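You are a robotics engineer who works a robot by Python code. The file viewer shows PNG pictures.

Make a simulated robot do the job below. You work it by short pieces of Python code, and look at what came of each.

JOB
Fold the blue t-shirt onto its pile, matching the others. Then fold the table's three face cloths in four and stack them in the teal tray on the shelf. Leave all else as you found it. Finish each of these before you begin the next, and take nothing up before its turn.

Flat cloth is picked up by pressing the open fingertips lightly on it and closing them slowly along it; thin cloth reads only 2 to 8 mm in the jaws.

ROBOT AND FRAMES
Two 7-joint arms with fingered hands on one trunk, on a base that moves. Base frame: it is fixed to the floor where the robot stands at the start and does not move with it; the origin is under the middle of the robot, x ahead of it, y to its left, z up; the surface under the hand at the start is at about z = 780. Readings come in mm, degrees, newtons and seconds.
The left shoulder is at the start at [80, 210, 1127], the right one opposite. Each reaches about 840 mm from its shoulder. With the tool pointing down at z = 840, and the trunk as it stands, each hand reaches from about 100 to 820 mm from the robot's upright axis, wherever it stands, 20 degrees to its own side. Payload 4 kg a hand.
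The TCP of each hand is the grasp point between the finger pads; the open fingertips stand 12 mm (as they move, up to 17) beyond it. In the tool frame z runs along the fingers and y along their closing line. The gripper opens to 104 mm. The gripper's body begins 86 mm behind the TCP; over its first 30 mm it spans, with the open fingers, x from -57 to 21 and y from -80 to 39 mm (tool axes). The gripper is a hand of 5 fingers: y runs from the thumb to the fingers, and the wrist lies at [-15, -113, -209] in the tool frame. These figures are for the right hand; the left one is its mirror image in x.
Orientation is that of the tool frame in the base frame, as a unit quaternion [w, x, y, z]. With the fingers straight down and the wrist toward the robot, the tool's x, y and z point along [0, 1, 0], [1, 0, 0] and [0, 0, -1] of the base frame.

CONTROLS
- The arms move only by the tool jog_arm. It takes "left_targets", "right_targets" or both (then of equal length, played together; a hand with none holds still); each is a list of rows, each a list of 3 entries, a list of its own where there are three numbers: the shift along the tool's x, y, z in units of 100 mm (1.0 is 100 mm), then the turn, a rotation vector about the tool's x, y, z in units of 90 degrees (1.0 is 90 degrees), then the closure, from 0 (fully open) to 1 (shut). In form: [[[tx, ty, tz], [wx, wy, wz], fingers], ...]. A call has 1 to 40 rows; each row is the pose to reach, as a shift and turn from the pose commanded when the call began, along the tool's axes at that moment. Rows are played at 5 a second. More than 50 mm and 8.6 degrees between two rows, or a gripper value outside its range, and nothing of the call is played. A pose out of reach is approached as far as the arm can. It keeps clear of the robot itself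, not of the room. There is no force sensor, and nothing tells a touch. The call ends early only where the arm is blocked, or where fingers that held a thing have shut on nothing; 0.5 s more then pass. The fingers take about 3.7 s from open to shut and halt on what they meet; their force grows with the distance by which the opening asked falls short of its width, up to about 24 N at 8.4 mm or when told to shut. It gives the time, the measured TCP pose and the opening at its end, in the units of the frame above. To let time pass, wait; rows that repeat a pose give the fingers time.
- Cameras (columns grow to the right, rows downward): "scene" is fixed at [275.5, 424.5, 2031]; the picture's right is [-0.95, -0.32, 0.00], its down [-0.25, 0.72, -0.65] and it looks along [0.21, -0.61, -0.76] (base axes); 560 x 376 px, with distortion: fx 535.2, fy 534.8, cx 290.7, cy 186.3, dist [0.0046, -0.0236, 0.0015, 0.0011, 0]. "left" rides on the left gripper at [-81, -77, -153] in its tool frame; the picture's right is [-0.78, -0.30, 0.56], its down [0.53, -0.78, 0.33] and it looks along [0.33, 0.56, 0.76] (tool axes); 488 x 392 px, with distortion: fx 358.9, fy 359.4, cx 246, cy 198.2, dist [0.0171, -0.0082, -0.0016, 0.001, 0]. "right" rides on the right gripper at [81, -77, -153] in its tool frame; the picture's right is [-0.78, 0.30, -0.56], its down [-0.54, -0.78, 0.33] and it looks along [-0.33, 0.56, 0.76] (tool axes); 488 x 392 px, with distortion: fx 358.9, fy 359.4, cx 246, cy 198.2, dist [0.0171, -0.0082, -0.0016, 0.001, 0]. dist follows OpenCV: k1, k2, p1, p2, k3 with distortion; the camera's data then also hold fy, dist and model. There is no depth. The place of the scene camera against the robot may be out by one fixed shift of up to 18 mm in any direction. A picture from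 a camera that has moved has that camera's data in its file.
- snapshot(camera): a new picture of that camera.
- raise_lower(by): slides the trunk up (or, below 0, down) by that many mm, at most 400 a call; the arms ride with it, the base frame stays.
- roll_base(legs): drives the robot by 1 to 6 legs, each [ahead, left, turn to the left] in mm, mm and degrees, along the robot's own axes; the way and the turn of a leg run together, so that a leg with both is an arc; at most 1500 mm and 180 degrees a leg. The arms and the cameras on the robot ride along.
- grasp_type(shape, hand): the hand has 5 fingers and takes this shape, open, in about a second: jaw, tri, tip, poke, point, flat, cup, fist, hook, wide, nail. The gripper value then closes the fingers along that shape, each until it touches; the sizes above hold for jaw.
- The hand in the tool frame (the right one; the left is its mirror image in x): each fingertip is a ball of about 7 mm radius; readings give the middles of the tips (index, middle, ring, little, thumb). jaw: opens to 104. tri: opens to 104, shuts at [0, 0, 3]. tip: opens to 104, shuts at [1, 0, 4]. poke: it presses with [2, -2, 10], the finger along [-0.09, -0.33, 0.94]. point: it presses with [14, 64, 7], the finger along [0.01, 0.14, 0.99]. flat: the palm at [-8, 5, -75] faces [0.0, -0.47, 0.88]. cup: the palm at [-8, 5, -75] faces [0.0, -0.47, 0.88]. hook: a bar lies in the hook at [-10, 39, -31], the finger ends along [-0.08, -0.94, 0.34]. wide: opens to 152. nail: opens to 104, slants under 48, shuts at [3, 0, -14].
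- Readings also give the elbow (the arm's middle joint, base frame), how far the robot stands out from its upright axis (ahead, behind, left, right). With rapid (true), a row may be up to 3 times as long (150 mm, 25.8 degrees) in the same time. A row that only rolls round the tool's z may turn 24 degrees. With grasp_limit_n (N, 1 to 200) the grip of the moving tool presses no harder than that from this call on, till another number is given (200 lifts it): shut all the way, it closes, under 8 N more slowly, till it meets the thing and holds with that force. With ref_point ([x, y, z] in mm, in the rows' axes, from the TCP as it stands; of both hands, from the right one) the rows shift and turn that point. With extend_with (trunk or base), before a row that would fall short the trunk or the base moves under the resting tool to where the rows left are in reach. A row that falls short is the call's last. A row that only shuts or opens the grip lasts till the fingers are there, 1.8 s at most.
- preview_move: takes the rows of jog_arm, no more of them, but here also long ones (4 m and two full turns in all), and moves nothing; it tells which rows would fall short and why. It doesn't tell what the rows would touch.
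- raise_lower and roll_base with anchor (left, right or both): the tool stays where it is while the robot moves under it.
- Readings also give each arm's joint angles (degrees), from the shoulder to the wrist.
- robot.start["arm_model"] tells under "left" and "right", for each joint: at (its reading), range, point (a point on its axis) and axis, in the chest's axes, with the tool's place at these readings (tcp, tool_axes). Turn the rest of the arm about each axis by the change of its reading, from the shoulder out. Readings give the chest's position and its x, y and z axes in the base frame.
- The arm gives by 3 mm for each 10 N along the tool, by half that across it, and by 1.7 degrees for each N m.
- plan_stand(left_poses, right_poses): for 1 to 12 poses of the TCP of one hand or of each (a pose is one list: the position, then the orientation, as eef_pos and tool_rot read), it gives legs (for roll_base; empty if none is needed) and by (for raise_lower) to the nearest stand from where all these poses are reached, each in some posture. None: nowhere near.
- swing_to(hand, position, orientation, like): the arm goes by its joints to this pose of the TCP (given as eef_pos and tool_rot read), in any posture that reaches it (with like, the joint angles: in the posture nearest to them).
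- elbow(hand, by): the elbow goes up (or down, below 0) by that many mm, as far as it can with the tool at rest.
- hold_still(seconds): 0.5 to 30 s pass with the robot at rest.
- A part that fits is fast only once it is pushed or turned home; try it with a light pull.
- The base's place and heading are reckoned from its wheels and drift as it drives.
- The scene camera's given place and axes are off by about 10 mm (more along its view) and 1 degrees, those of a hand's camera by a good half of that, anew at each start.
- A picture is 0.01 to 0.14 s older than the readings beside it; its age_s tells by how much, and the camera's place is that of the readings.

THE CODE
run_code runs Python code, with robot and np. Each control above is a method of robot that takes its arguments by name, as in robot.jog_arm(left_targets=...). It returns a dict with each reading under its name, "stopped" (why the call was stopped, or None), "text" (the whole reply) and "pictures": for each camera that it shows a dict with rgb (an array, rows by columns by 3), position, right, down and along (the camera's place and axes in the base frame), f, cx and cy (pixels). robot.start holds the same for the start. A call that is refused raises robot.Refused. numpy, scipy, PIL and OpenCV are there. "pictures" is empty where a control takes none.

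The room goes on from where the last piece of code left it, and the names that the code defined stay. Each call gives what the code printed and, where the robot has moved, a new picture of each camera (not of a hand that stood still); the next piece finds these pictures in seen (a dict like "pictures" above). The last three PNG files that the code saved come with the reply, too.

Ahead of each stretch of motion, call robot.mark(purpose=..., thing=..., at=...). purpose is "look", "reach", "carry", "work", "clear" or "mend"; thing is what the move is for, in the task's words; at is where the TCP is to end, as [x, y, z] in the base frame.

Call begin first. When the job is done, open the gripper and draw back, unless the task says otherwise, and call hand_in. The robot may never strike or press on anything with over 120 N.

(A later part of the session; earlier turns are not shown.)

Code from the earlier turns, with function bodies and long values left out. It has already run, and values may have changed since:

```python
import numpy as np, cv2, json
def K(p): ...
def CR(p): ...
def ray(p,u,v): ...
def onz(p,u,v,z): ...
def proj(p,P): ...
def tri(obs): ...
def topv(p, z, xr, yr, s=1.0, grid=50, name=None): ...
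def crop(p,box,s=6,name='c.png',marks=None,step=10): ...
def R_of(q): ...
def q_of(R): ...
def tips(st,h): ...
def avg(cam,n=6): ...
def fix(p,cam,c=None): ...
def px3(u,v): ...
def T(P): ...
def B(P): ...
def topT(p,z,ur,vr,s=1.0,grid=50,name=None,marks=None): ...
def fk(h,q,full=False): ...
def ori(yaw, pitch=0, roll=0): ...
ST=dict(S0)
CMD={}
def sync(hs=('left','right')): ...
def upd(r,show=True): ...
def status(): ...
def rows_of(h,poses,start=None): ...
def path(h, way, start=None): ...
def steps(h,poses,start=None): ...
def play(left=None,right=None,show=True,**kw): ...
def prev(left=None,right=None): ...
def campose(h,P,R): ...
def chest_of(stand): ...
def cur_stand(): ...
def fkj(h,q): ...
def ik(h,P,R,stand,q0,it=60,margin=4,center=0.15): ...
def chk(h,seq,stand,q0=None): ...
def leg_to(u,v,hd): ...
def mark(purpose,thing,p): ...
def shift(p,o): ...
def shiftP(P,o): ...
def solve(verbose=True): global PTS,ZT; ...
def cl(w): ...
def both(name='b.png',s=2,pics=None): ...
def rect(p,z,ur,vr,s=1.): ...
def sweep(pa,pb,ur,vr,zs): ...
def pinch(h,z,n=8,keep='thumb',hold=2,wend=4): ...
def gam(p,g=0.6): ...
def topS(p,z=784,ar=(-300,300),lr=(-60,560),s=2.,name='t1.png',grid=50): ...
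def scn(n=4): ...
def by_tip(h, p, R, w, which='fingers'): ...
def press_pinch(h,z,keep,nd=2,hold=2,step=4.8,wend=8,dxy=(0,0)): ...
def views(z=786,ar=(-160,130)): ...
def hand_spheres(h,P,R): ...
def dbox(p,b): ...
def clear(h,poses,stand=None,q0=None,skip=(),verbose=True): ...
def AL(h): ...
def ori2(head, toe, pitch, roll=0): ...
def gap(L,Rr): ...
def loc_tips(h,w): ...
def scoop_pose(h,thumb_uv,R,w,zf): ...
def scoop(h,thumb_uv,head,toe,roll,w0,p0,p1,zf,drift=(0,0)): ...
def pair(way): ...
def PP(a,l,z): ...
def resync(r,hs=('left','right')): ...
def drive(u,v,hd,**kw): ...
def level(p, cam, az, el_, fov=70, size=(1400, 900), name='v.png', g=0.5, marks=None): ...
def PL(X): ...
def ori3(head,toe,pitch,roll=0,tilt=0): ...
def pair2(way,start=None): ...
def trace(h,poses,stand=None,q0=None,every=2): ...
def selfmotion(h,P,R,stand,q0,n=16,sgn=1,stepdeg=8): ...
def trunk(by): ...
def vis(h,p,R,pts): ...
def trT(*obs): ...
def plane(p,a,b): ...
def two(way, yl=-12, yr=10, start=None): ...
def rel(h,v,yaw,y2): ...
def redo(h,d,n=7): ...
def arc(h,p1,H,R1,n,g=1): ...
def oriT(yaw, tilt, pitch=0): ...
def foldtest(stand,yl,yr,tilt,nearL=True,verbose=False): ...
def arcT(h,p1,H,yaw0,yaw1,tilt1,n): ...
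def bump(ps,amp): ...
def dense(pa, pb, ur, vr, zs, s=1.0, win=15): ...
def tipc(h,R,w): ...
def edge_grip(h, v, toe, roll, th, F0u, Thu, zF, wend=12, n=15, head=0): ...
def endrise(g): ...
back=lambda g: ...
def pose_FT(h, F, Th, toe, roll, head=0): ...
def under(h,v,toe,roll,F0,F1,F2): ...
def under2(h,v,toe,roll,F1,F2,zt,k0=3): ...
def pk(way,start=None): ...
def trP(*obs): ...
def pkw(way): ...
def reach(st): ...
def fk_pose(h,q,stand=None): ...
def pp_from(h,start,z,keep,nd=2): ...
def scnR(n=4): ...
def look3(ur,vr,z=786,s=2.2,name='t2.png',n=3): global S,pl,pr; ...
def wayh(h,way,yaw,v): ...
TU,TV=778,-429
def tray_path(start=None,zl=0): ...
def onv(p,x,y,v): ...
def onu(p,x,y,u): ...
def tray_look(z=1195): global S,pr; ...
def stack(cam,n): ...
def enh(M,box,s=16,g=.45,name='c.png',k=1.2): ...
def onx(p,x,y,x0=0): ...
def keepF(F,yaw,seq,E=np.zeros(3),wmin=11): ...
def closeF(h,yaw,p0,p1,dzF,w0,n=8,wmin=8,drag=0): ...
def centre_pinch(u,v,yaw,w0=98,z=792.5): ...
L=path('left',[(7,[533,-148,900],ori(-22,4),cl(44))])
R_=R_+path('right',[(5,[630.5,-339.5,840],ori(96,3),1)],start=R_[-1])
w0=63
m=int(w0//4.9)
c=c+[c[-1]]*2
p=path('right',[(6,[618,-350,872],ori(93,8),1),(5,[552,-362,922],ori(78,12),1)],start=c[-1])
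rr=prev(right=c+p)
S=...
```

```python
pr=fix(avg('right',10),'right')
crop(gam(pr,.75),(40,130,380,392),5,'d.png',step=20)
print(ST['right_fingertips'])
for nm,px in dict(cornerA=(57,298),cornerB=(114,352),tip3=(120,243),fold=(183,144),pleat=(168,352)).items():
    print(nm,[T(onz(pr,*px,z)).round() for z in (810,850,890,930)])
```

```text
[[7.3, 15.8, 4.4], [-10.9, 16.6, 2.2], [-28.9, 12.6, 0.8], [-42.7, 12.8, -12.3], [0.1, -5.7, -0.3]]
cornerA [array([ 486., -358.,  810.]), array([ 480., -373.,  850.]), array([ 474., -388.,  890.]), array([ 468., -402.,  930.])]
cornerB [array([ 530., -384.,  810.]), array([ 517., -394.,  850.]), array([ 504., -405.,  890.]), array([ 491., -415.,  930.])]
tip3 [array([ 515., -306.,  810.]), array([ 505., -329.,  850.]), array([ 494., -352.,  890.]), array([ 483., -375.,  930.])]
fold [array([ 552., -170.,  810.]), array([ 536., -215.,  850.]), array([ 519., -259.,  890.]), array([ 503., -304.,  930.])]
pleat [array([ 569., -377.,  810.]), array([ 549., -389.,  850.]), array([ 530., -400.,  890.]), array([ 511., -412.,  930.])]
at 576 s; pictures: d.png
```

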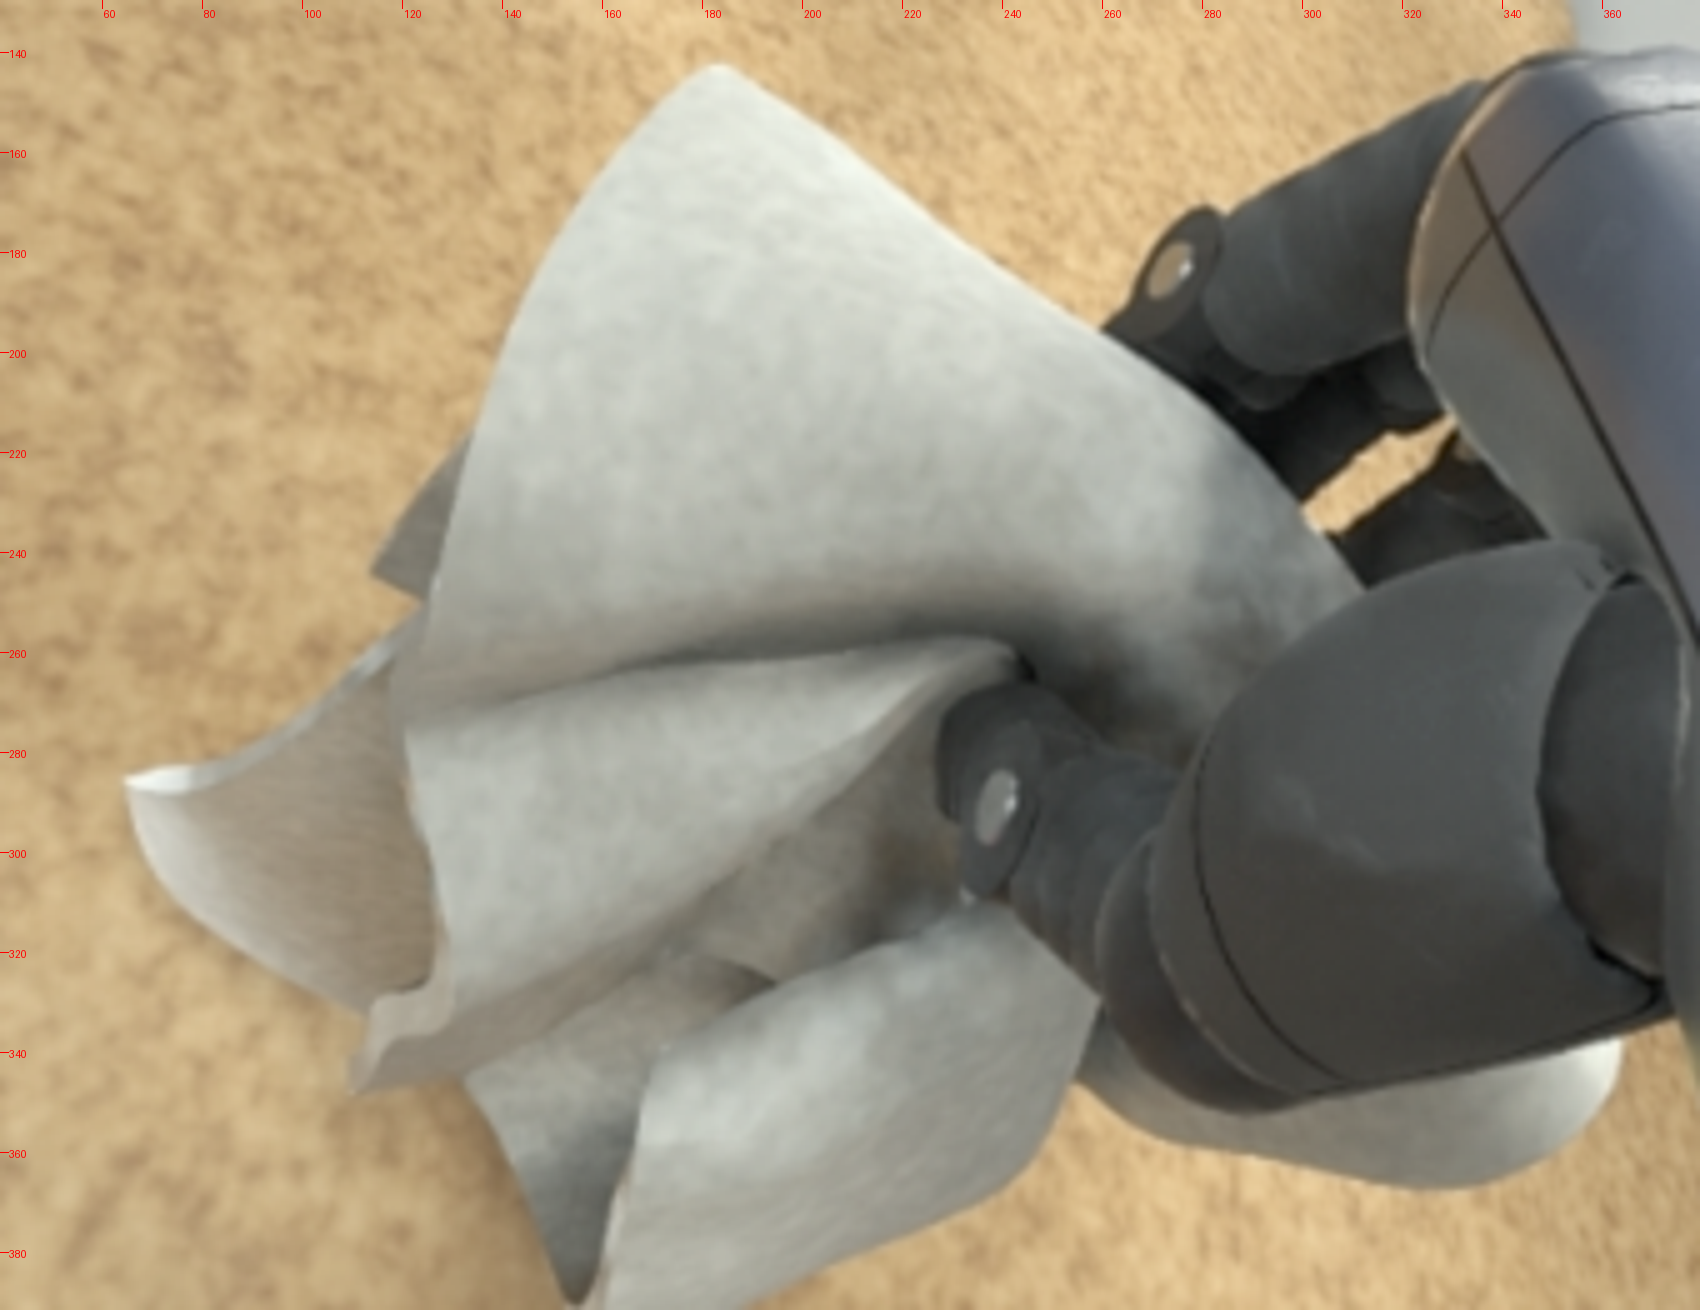

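```python
WV=-427
carry=path('right',[(5,[505,-380,1020],ori(52,14),1),(5,[488,-400,1160],ori(25,20),1),(4,[505,-418,1290],ori(6,27),1),(4,[565,WV,1340],ori(-2,32),1),
   (4,[645,WV,1320],ori(-2,32),1),(4,[712,WV,1300],ori(-2,31),1),(4,[763,WV,1284],ori(-2,29),1),(5,[804,WV,1260],ori(-2,27),1)])
print(steps('right',carry),len(carry),gap([(CMD['left'][0],CMD['left'][1],0)],carry))
clear('right',carry)
rr=prev(right=carry)
```

```text
(np.float64(37.7), np.float64(5.5)) 35 (112, 0, 2, 2)
right ik err 0.3 {'upper': (30, 34, 9)} q [  3.  97. -33.  45.  19. -73.  23.]
every row is in reach
right fingertips at the last pose, as now bent (base frame): [[594.0, -702.0, 1267.0], [587.0, -718.0, 1268.0], [576.0, -732.0, 1268.0], [564.0, -742.0, 1279.0], [571.0, -699.0, 1260.0]]
at 576 s; pictures: scene
```

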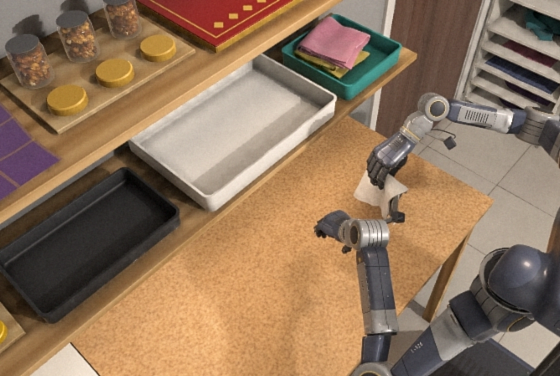

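```python
mark('carry','white face cloth',[804,WV,1260])
play(right=carry[:26])
tray_look(1222)
crop(gam(S,.7),(300,0,420,95),10,'c.png')
```

```text
t 582.3 stopped None base [  49. -307.] -0.4 chest z 1163.4
  left [ 533.4 -145.   899.2] err [ 0.4  3.  -0.8] 0.6 w 41.9 tip z [889.8 890.2 893.6 906.3 886.9] elbow [229. 118. 981.]
  right [ 708.5 -427.4 1302.4] err [-3.5 -0.4  2.4] 0.7 w 13.3 tip z [1299.2 1300.7 1301.  1310.9 1292.2] elbow [ 404. -625. 1208.]
at 582 s; pictures: scene, right, t2.png, d.png, c.png
```

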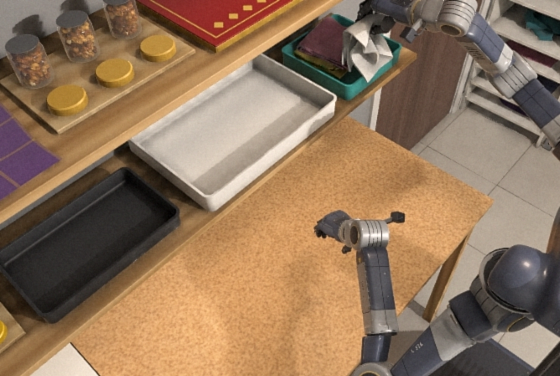

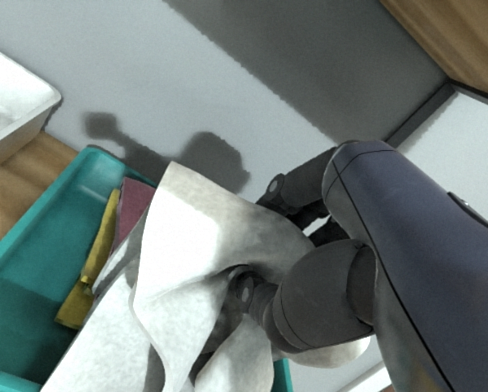

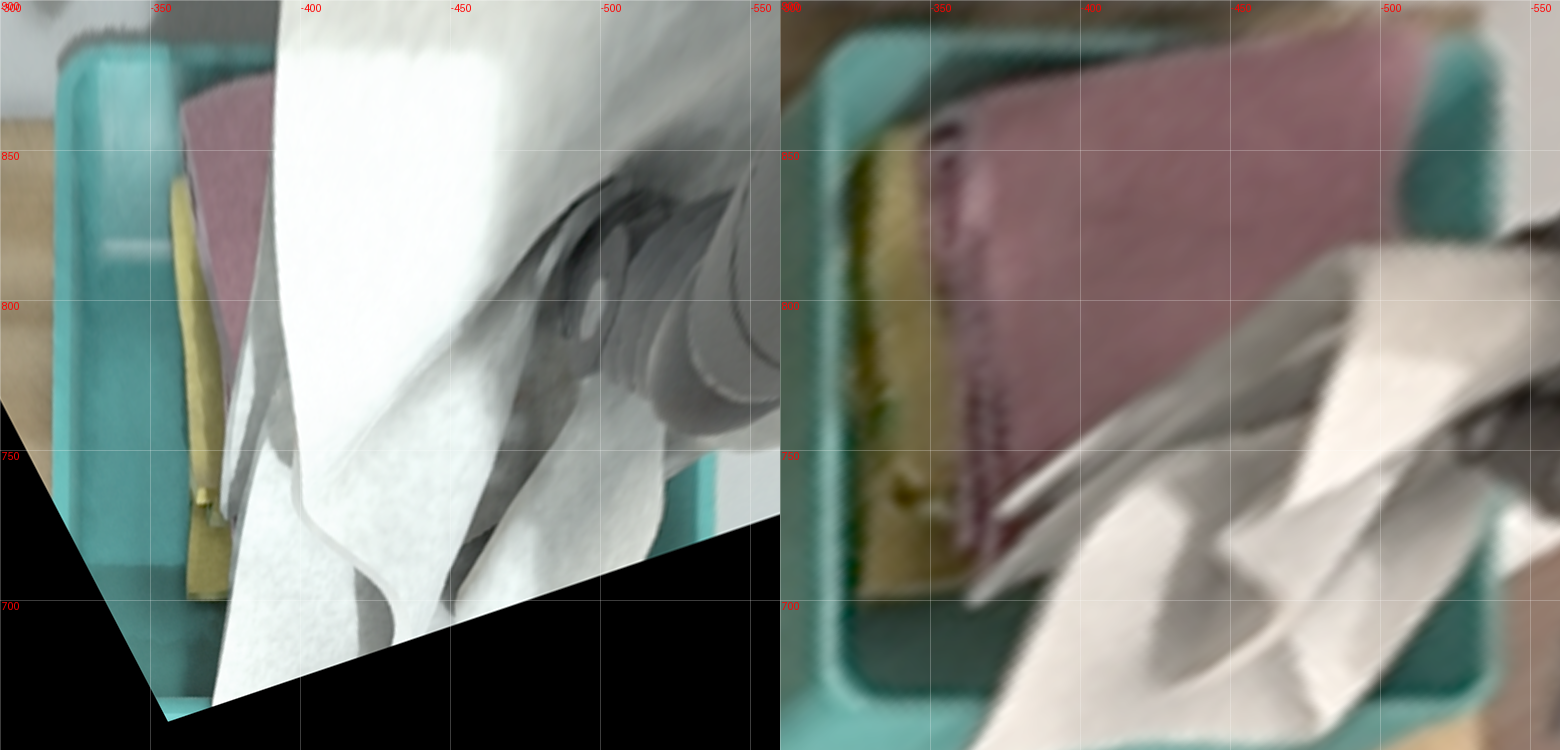

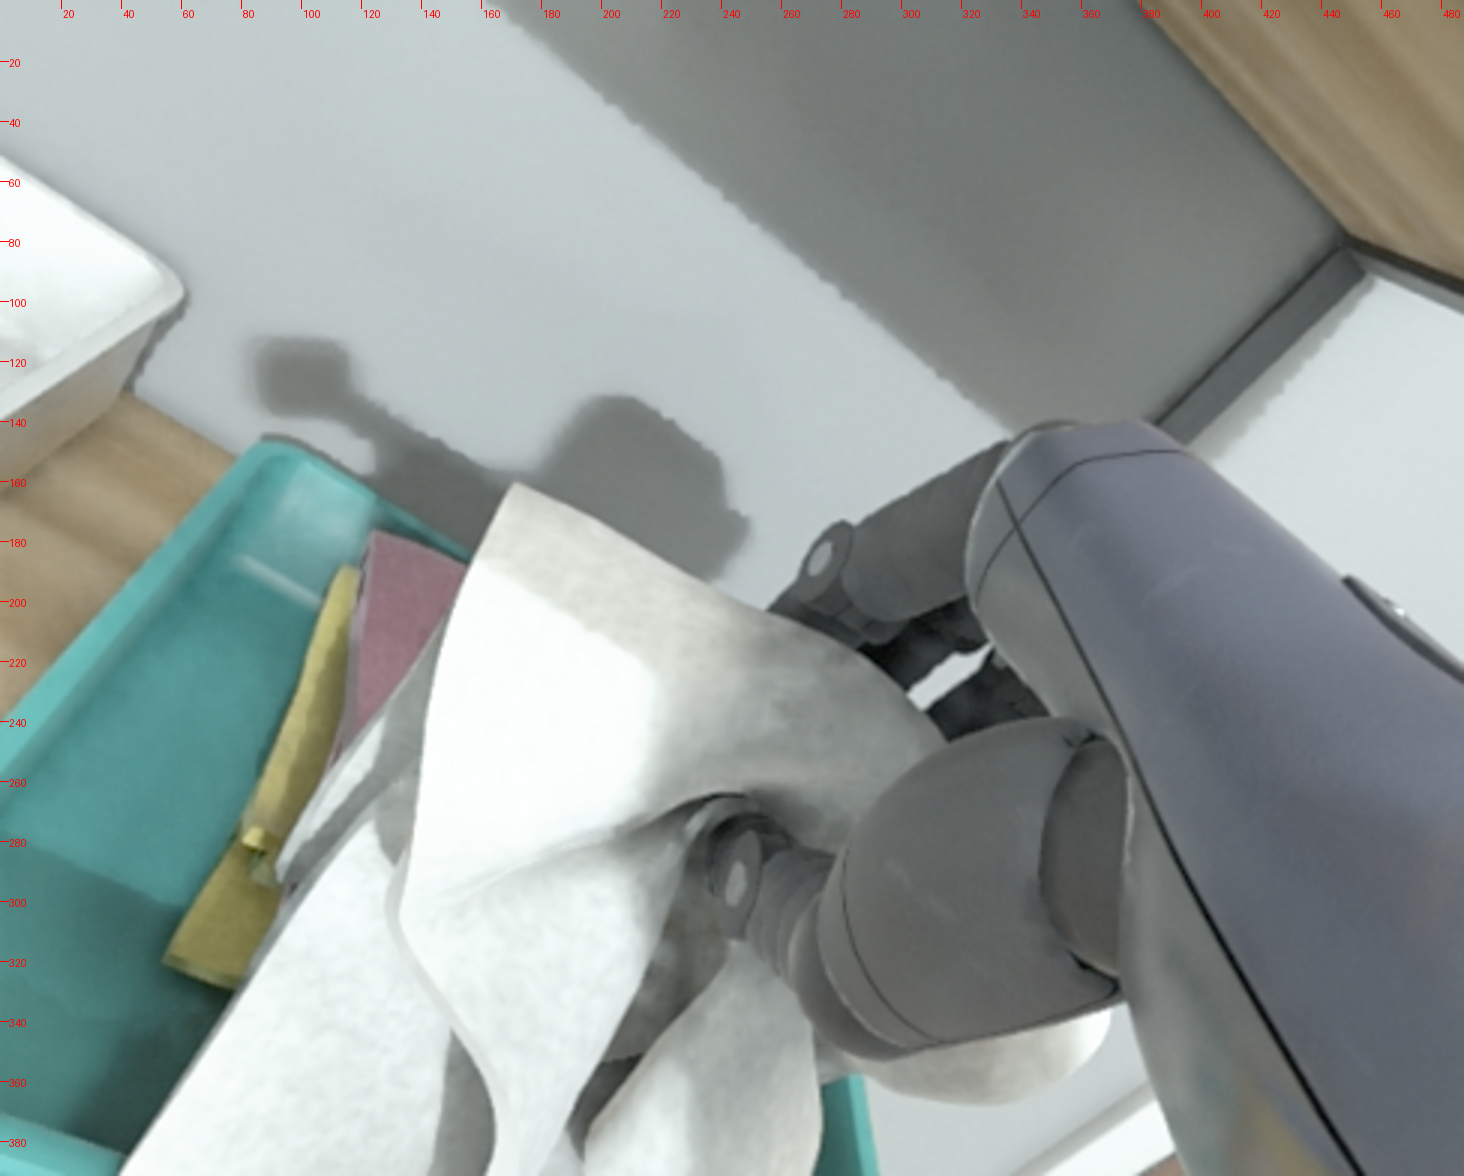

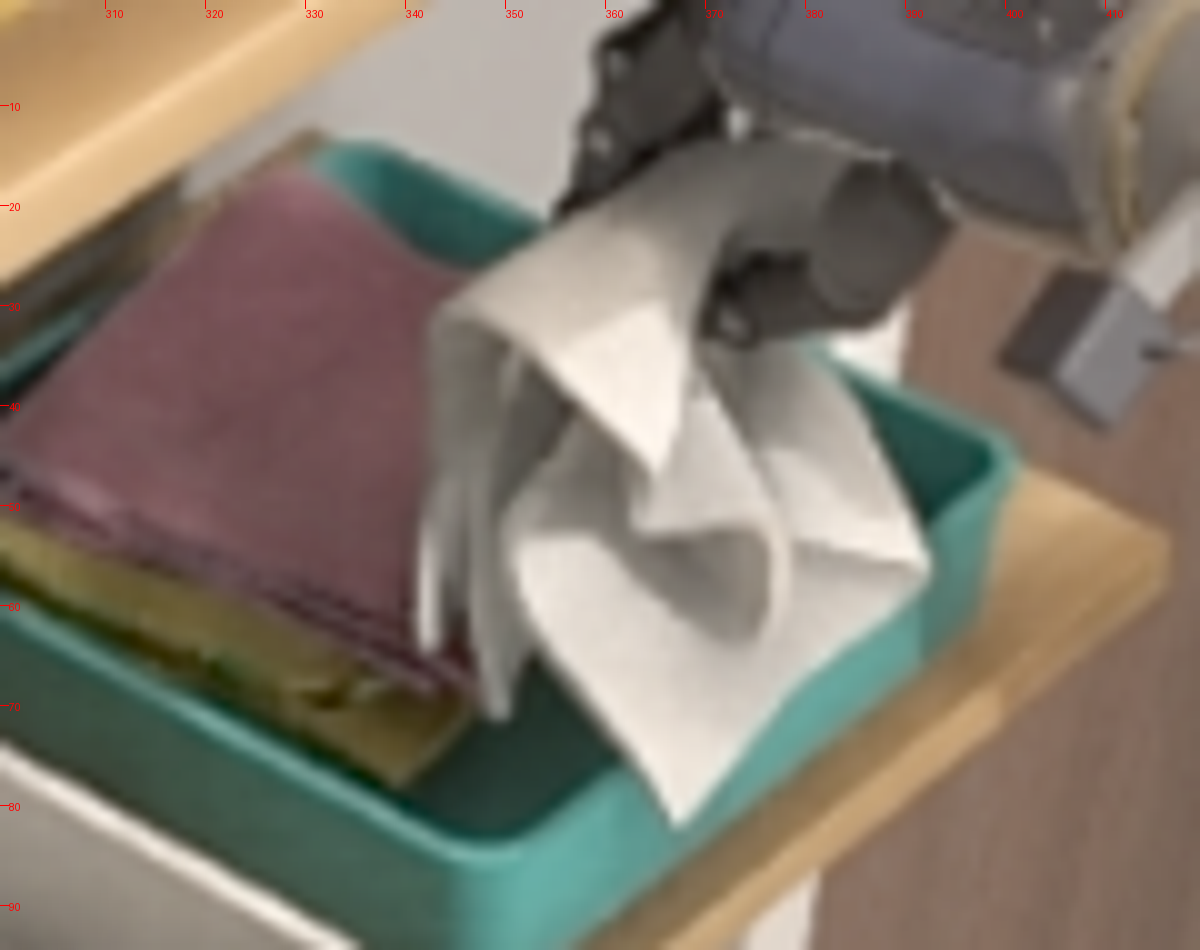

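```python
print('fold L',trT((S,344,29),(pr,172,160)))
print('low outer corner',trT((S,342.3,64.5),(pr,92,291)))
print('top outer kink',trT((S,365,46.5),(pr,131,300)))
print('low inner corner',[onv(S,349,71.5,v) for v in (-370,-380,-390)])
print('up inner corner',[onv(S,367.5,82,v) for v in (-360,-370,-380)])
print('up outer corner',[onv(S,375,64,v) for v in (-390,-400,-410,-420)])
print('up inner belly',trT((S,350.5,53),(pr,122,270)))
print(ST['right_fingertips'])
```

```text
fold L (array([ 726.6, -365.7, 1325.9]), array([1.4, 1.4]))
low outer corner (array([ 730.2, -374.7, 1220.4]), array([0.1, 0.1]))
top outer kink (array([ 668.5, -376. , 1296.5]), array([4.3, 4.3]))
low inner corner [array([ 705., -370., 1215.]), array([ 712., -380., 1205.]), array([ 719., -390., 1196.])]
up inner corner [array([ 642., -360., 1222.]), array([ 649., -370., 1212.]), array([ 655., -380., 1203.])]
up outer corner [array([ 647., -390., 1255.]), array([ 653., -400., 1246.]), array([ 659., -410., 1237.]), array([ 665., -420., 1229.])]
up inner belly (array([ 709.9, -376.1, 1263.8]), array([0.2, 0.2]))
[[7.9, 14.5, 4.4], [-10.9, 17.3, 4.2], [-28.9, 12.6, 0.8], [-43.3, 11.2, -11.7], [-5.1, -6.4, -0.2]]
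at 582 s; pictures: none, as the robot has not moved
```

```python
mark('carry','white face cloth',[792,WV,1260])
p=path('right',[(3,[750,WV,1293],ori(-2,30),1),(3,[776,WV,1279],ori(-2,28),1),(3,[792,WV,1260],ori(-2,26),1)])
clear('right',p)
play(right=p)
tray_look(1235)
crop(gam(S,.7),(290,0,410,95),10,'c.png')
```

```text
right ik err 0.0 {'upper': (30, 6, 9)} q [  4.  97. -34.  48.  21. -76.  23.]
t 584.7 stopped None base [  49. -307.] -0.4 chest z 1163.2
  left [ 533.5 -145.   899.2] err [ 0.5  3.  -0.8] 0.6 w 41.9 tip z [889.8 890.2 893.6 906.3 886.9] elbow [229. 118. 981.]
  right [ 788.9 -427.9 1262.8] err [-3.1 -0.9  2.8] 0.6 w 12.6 tip z [1258.4 1260.7 1259.4 1271.  1253.4] elbow [ 415. -589. 1210.]
at 585 s; pictures: scene, right, t2.png, d.png, c.png
```

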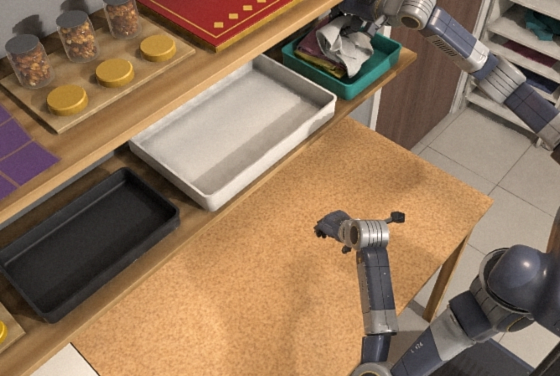

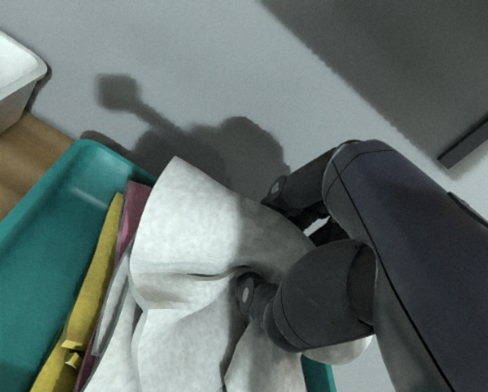

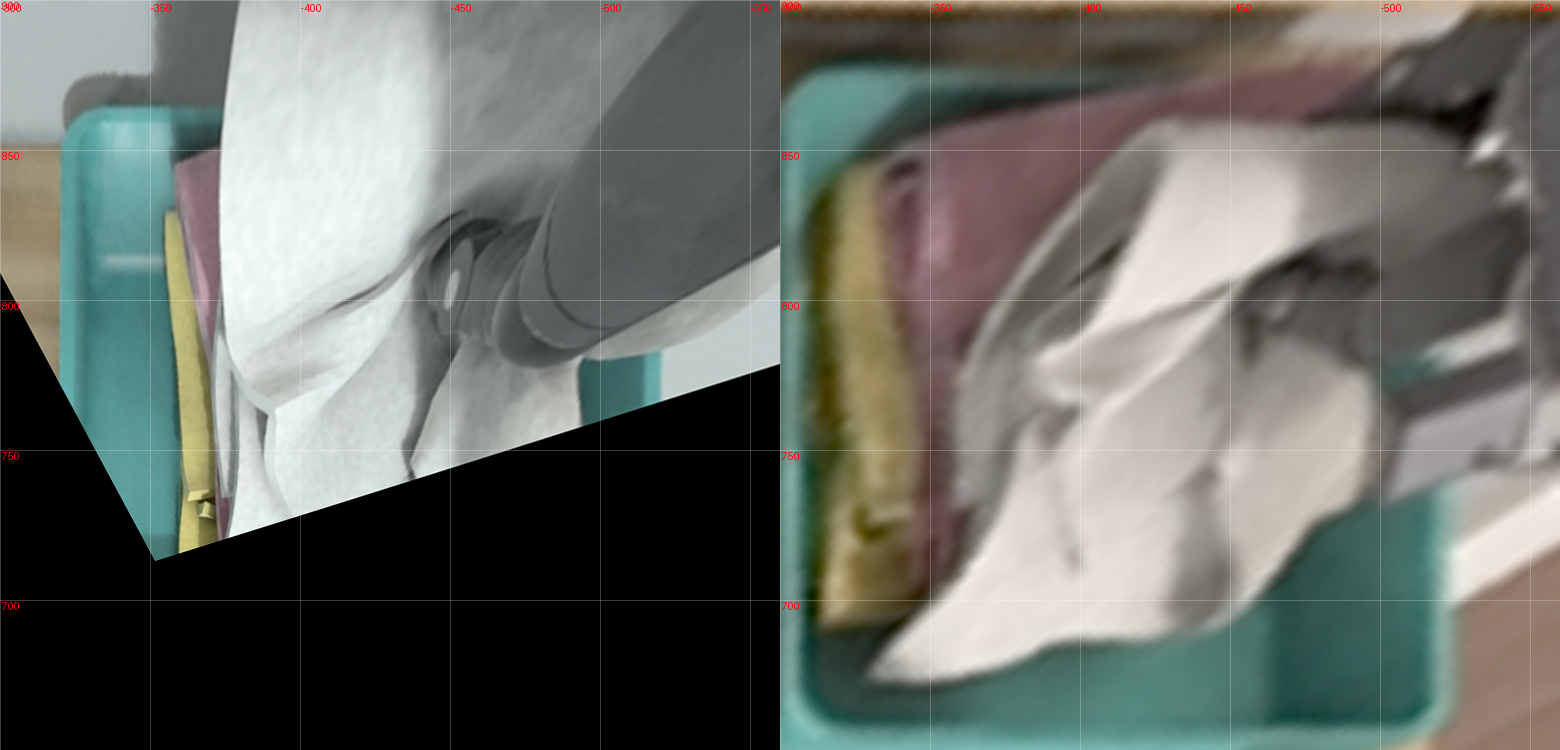

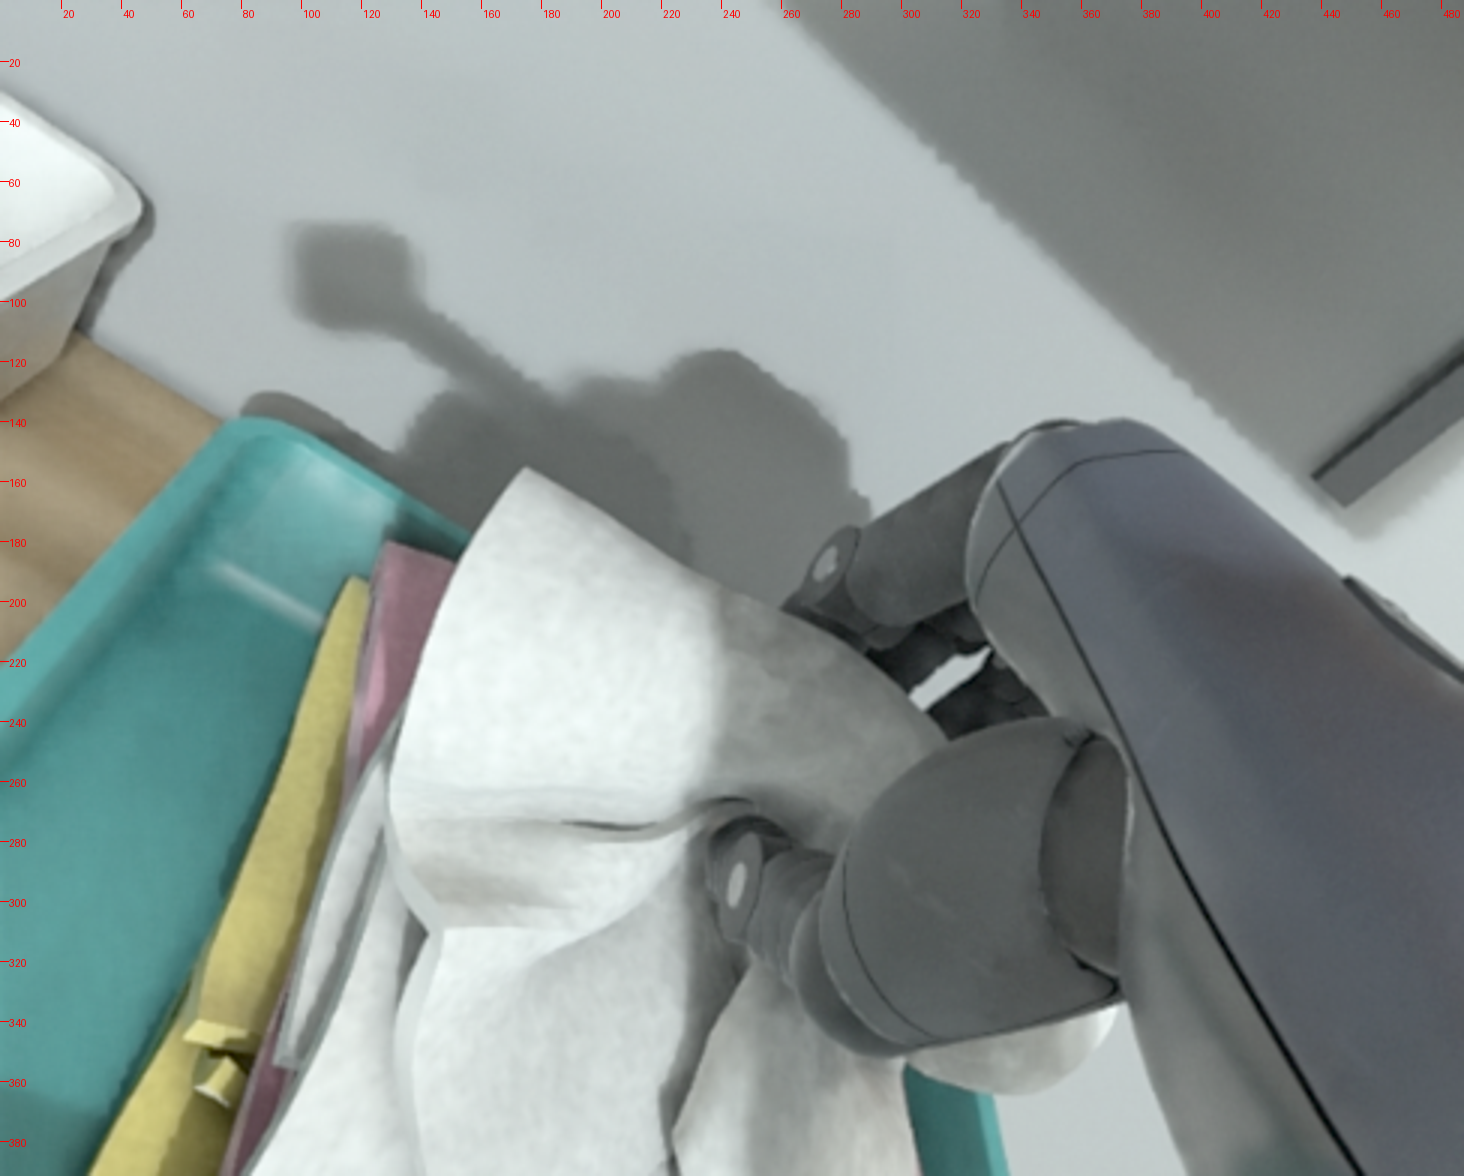

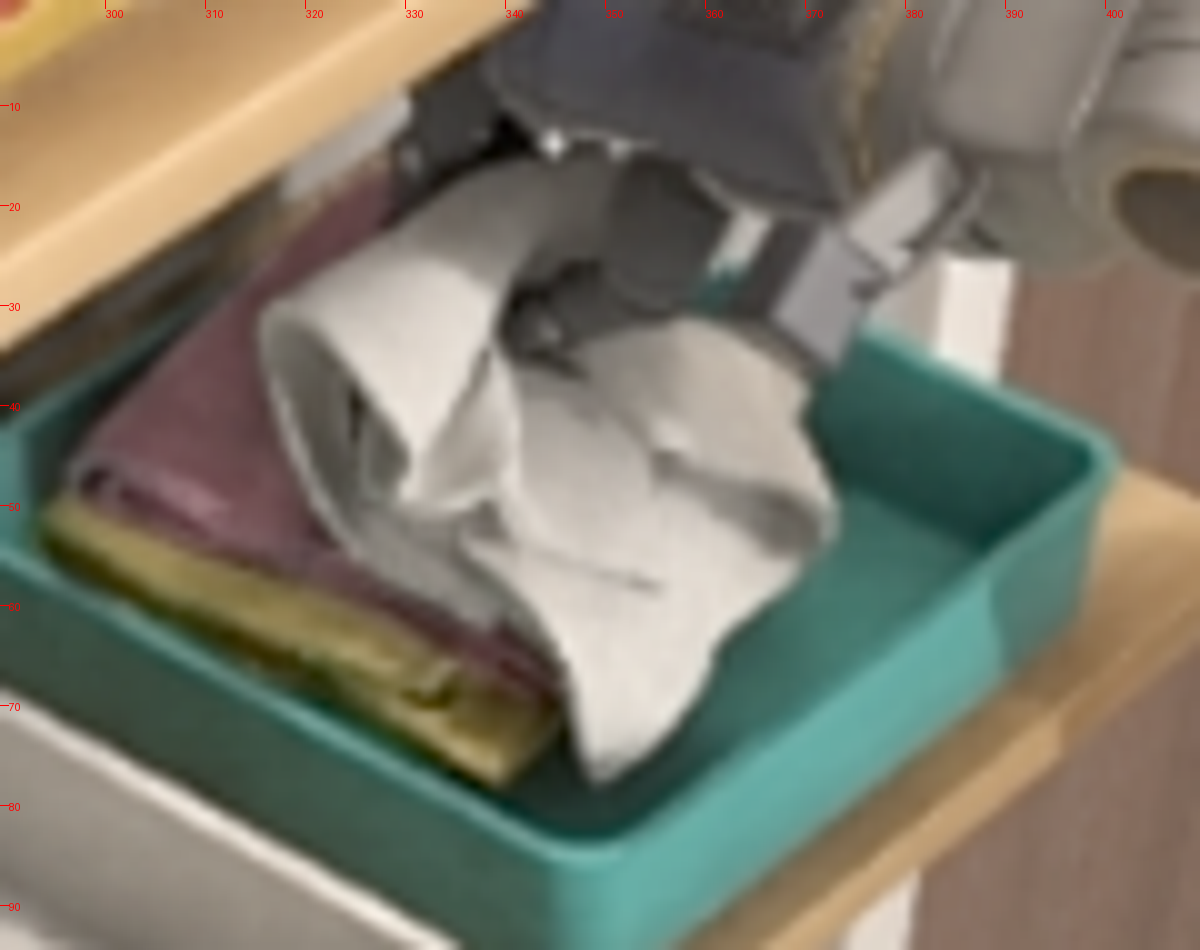

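```python
def thumb_pose(Pth,yaw,pitch,w):
    R_=ori(yaw,pitch); return np.array(Pth,float)-T(R_@np.array([0,-(w/2+7),2.5]))
mark('work','white face cloth',[804,WV,1259])
p=path('right',[(3,[804,WV,1259],ori(-2,26),1)])
th=np.array([793.5,WV,1251.5])
seq=[(2,22,27,0),(3,48,29,-1),(3,76,31,-1),(2,84,31,-1)]
p=p+path('right',[(n,thumb_pose(th+[0,0,dz],-2,pt,w),ori(-2,pt),cl(w)) for n,w,pt,dz in seq],start=p[-1])
print([T(a[0]).round() for a in p]); clear('right',p)
rr=prev(right=p)
if 'every row' in rr['text']:
    play(right=p); tray_look(1240); crop(gam(S,.7),(285,0,405,95),10,'c.png')
```

```text
[array([ 795., -427., 1260.]), array([ 801., -427., 1259.]), array([ 804., -427., 1259.]), array([ 806., -427., 1260.]), array([ 808., -428., 1262.]), array([ 812., -428., 1264.]), array([ 815., -428., 1266.]), array([ 819., -428., 1268.]), array([ 823., -428., 1270.]), array([ 828., -428., 1274.]), array([ 831., -428., 1276.]), array([ 833., -428., 1277.]), array([ 834., -428., 1278.])]
right ik err 0.0 {'upper': (21, 12, 9), 'wall': (57, 12, 0)} q [ -2.  99. -24.  35.  10. -65.  18.]
every row is in reach
right fingertips at the last pose, as now bent (base frame): [[618.0, -716.0, 1285.0], [614.0, -732.0, 1287.0], [602.0, -744.0, 1286.0], [589.0, -755.0, 1297.0], [596.0, -718.0, 1278.0]]
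t 587.8 stopped None base [  49. -307.] -0.4 chest z 1163.2
  left [ 533.6 -144.9  899.1] err [ 0.6  3.1 -0.9] 0.6 w 41.9 tip z [889.7 890.1 893.5 906.2 886.8] elbow [229. 118. 981.]
  right [ 831.2 -428.6 1281.3] err [-3.  -0.2  3.4] 0.6 w 84.6 tip z [1295.6 1295.8 1299.2 1312.9 1245.9] elbow [ 418. -566. 1222.]
at 588 s; pictures: scene, right, t2.png, d.png, c.png
```

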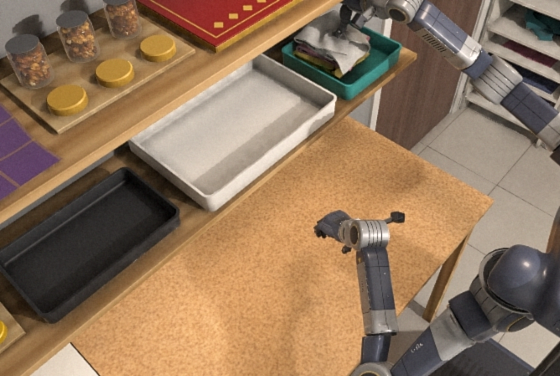

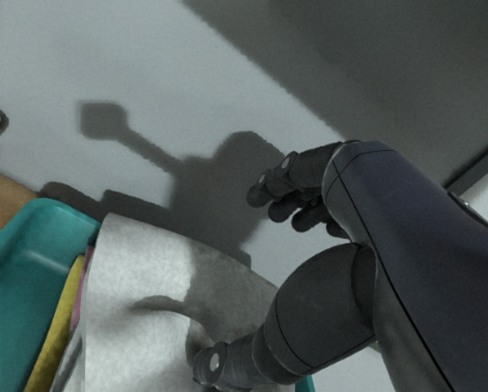

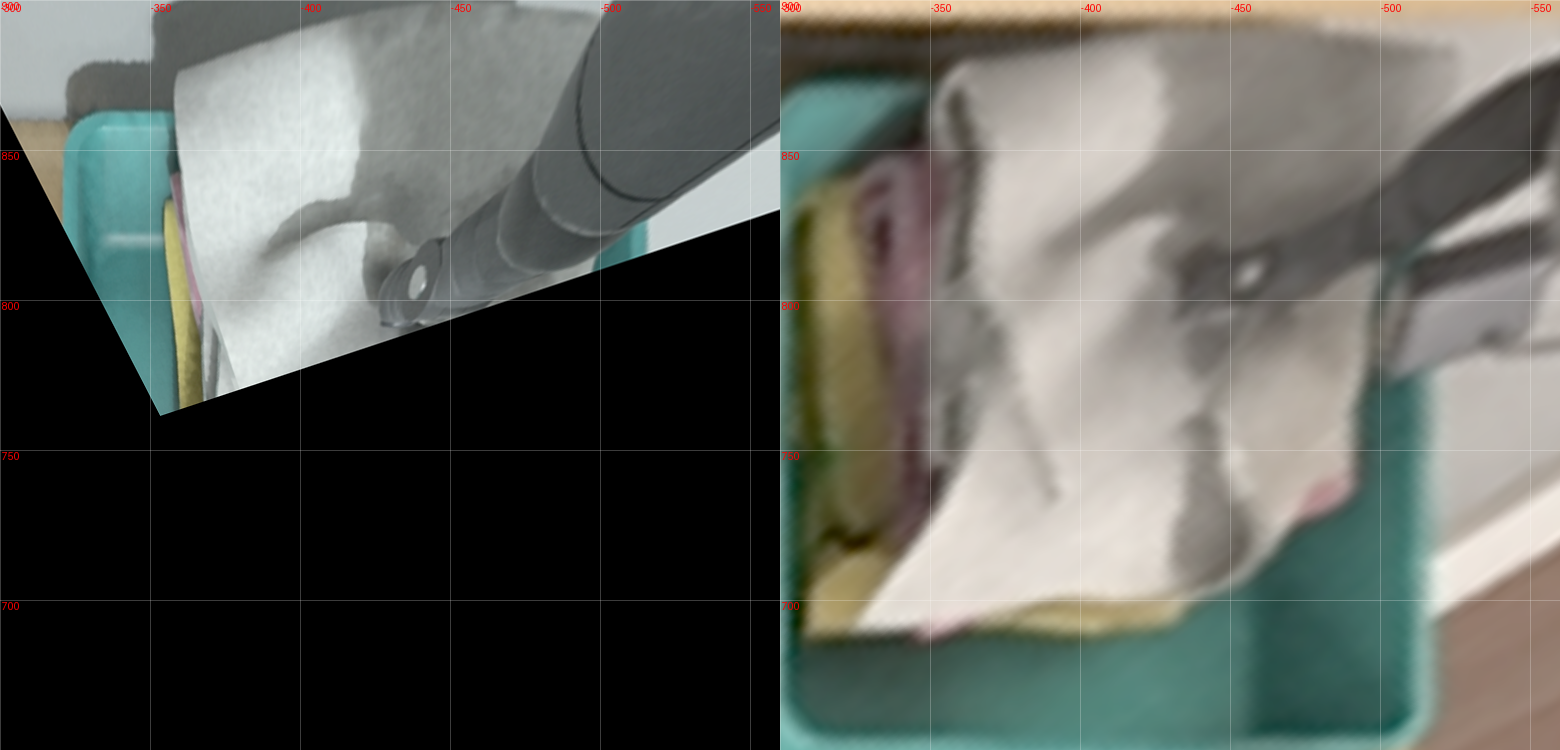

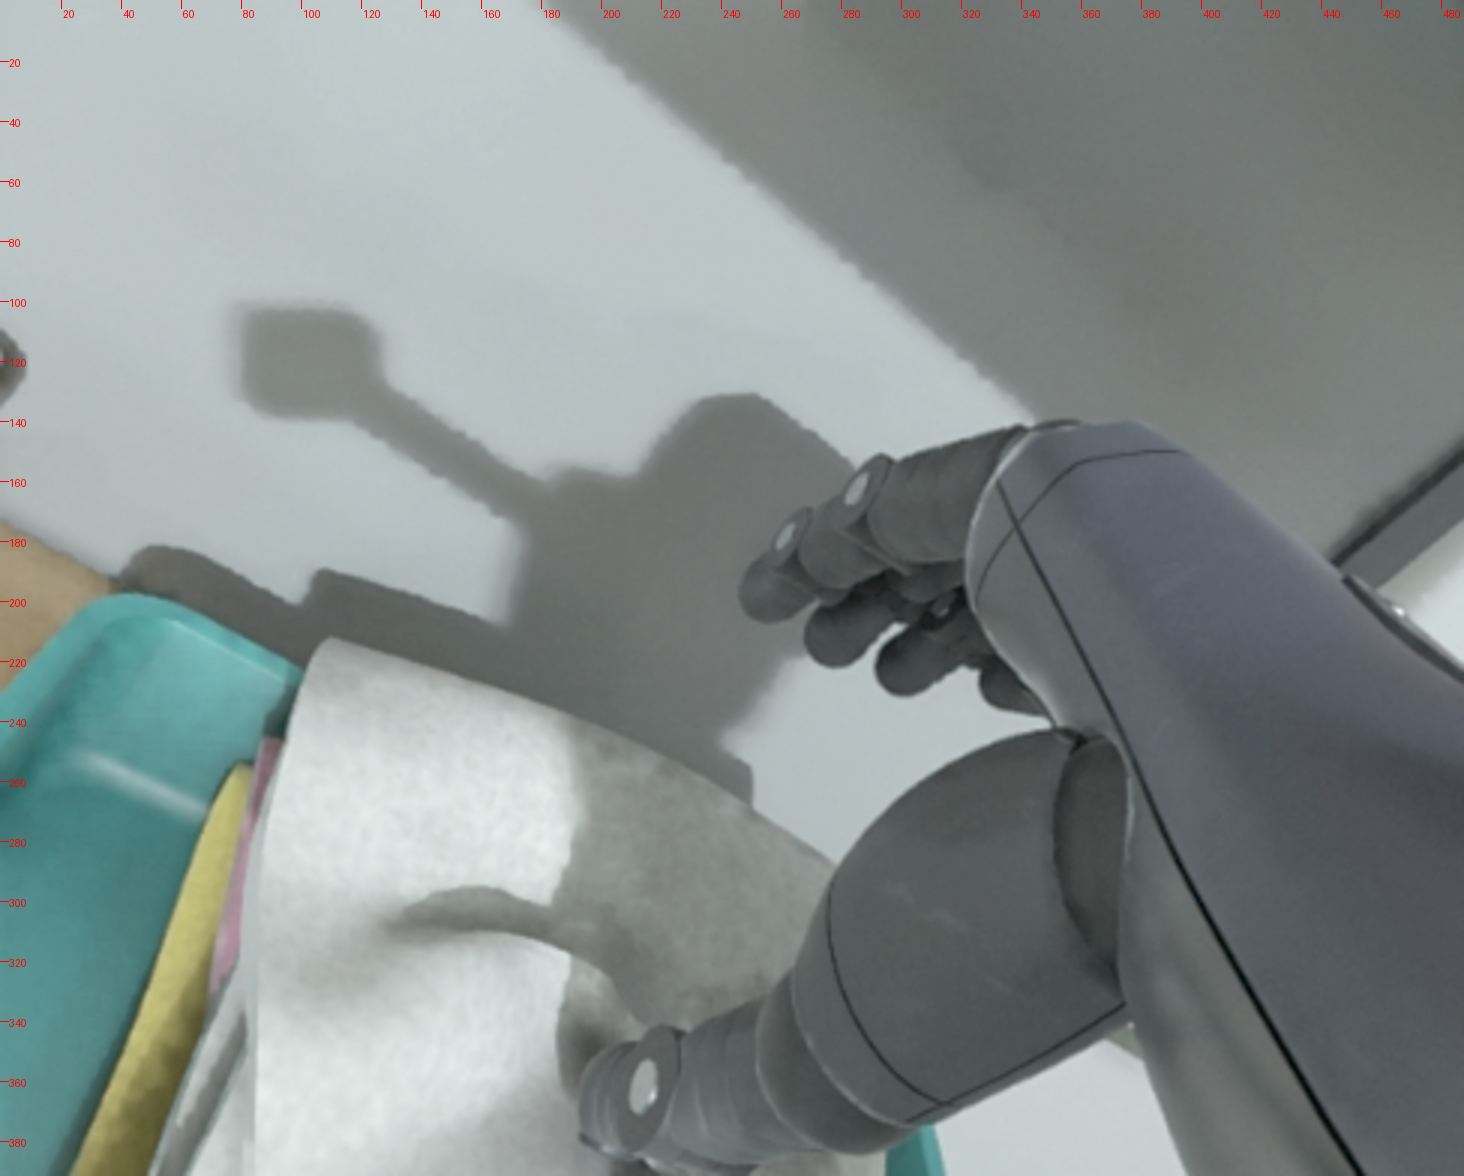

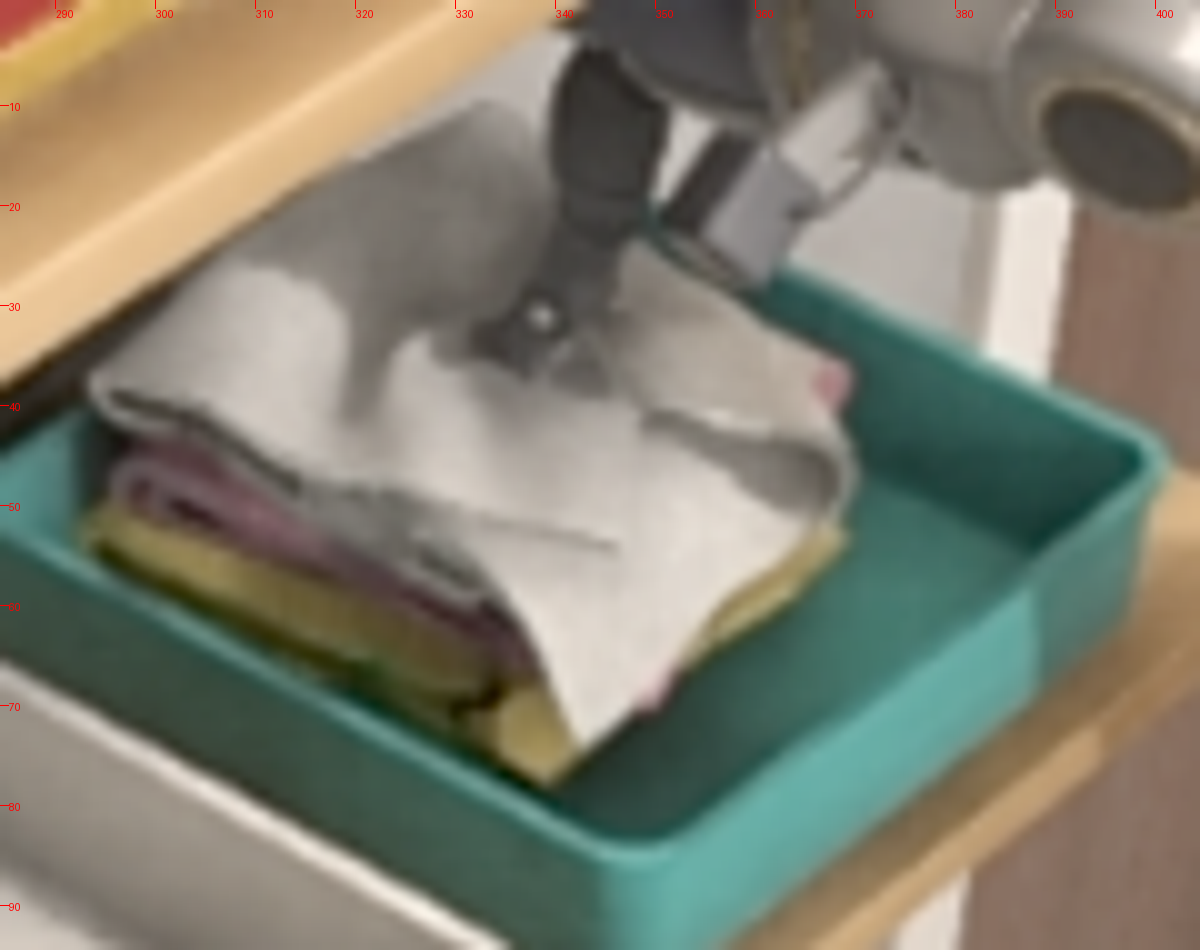

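```python
mark('clear','white face cloth',[700,TV-10,1342])
p=path('right',[(4,[815,WV,1308],ori(-1,40),cl(80)),(5,[700,TV-10,1342],ori(0,30),cl(60))])
print(steps('right',p)); clear('right',p)
rr=prev(right=p)
if 'every row' in rr['text']:
    play(right=p); tray_look(1240); crop(gam(S,.7),(285,0,385,90),13,'c.png'); crop(gam(pr,.8),(20,130,300,392),5,'d.png',step=20)
```

```text
(np.float64(33.4), np.float64(2.3))
right ik err 0.1 {'upper': (4, 8, 6)} q [ 10. 101. -30.  66.  25. -92.  24.]
every row is in reach
right fingertips at the last pose, as now bent (base frame): [[517.0, -684.0, 1365.0], [511.0, -700.0, 1365.0], [504.0, -716.0, 1368.0], [492.0, -726.0, 1382.0], [437.0, -657.0, 1317.0]]
t 590.1 stopped None base [  49. -307.] -0.4 chest z 1163.1
  left [ 533.8 -144.9  899. ] err [ 0.8  3.1 -1. ] 0.6 w 41.9 tip z [889.6 890.  893.4 906.1 886.7] elbow [230. 118. 981.]
  right [ 695.8 -439.7 1343.6] err [-4.2 -0.7  1.6] 0.6 w 52.8 tip z [1350.2 1351.6 1355.6 1367.1 1318.3] elbow [ 399. -625. 1236.]
at 590 s; pictures: scene, right, t2.png, c.png, d.png
```

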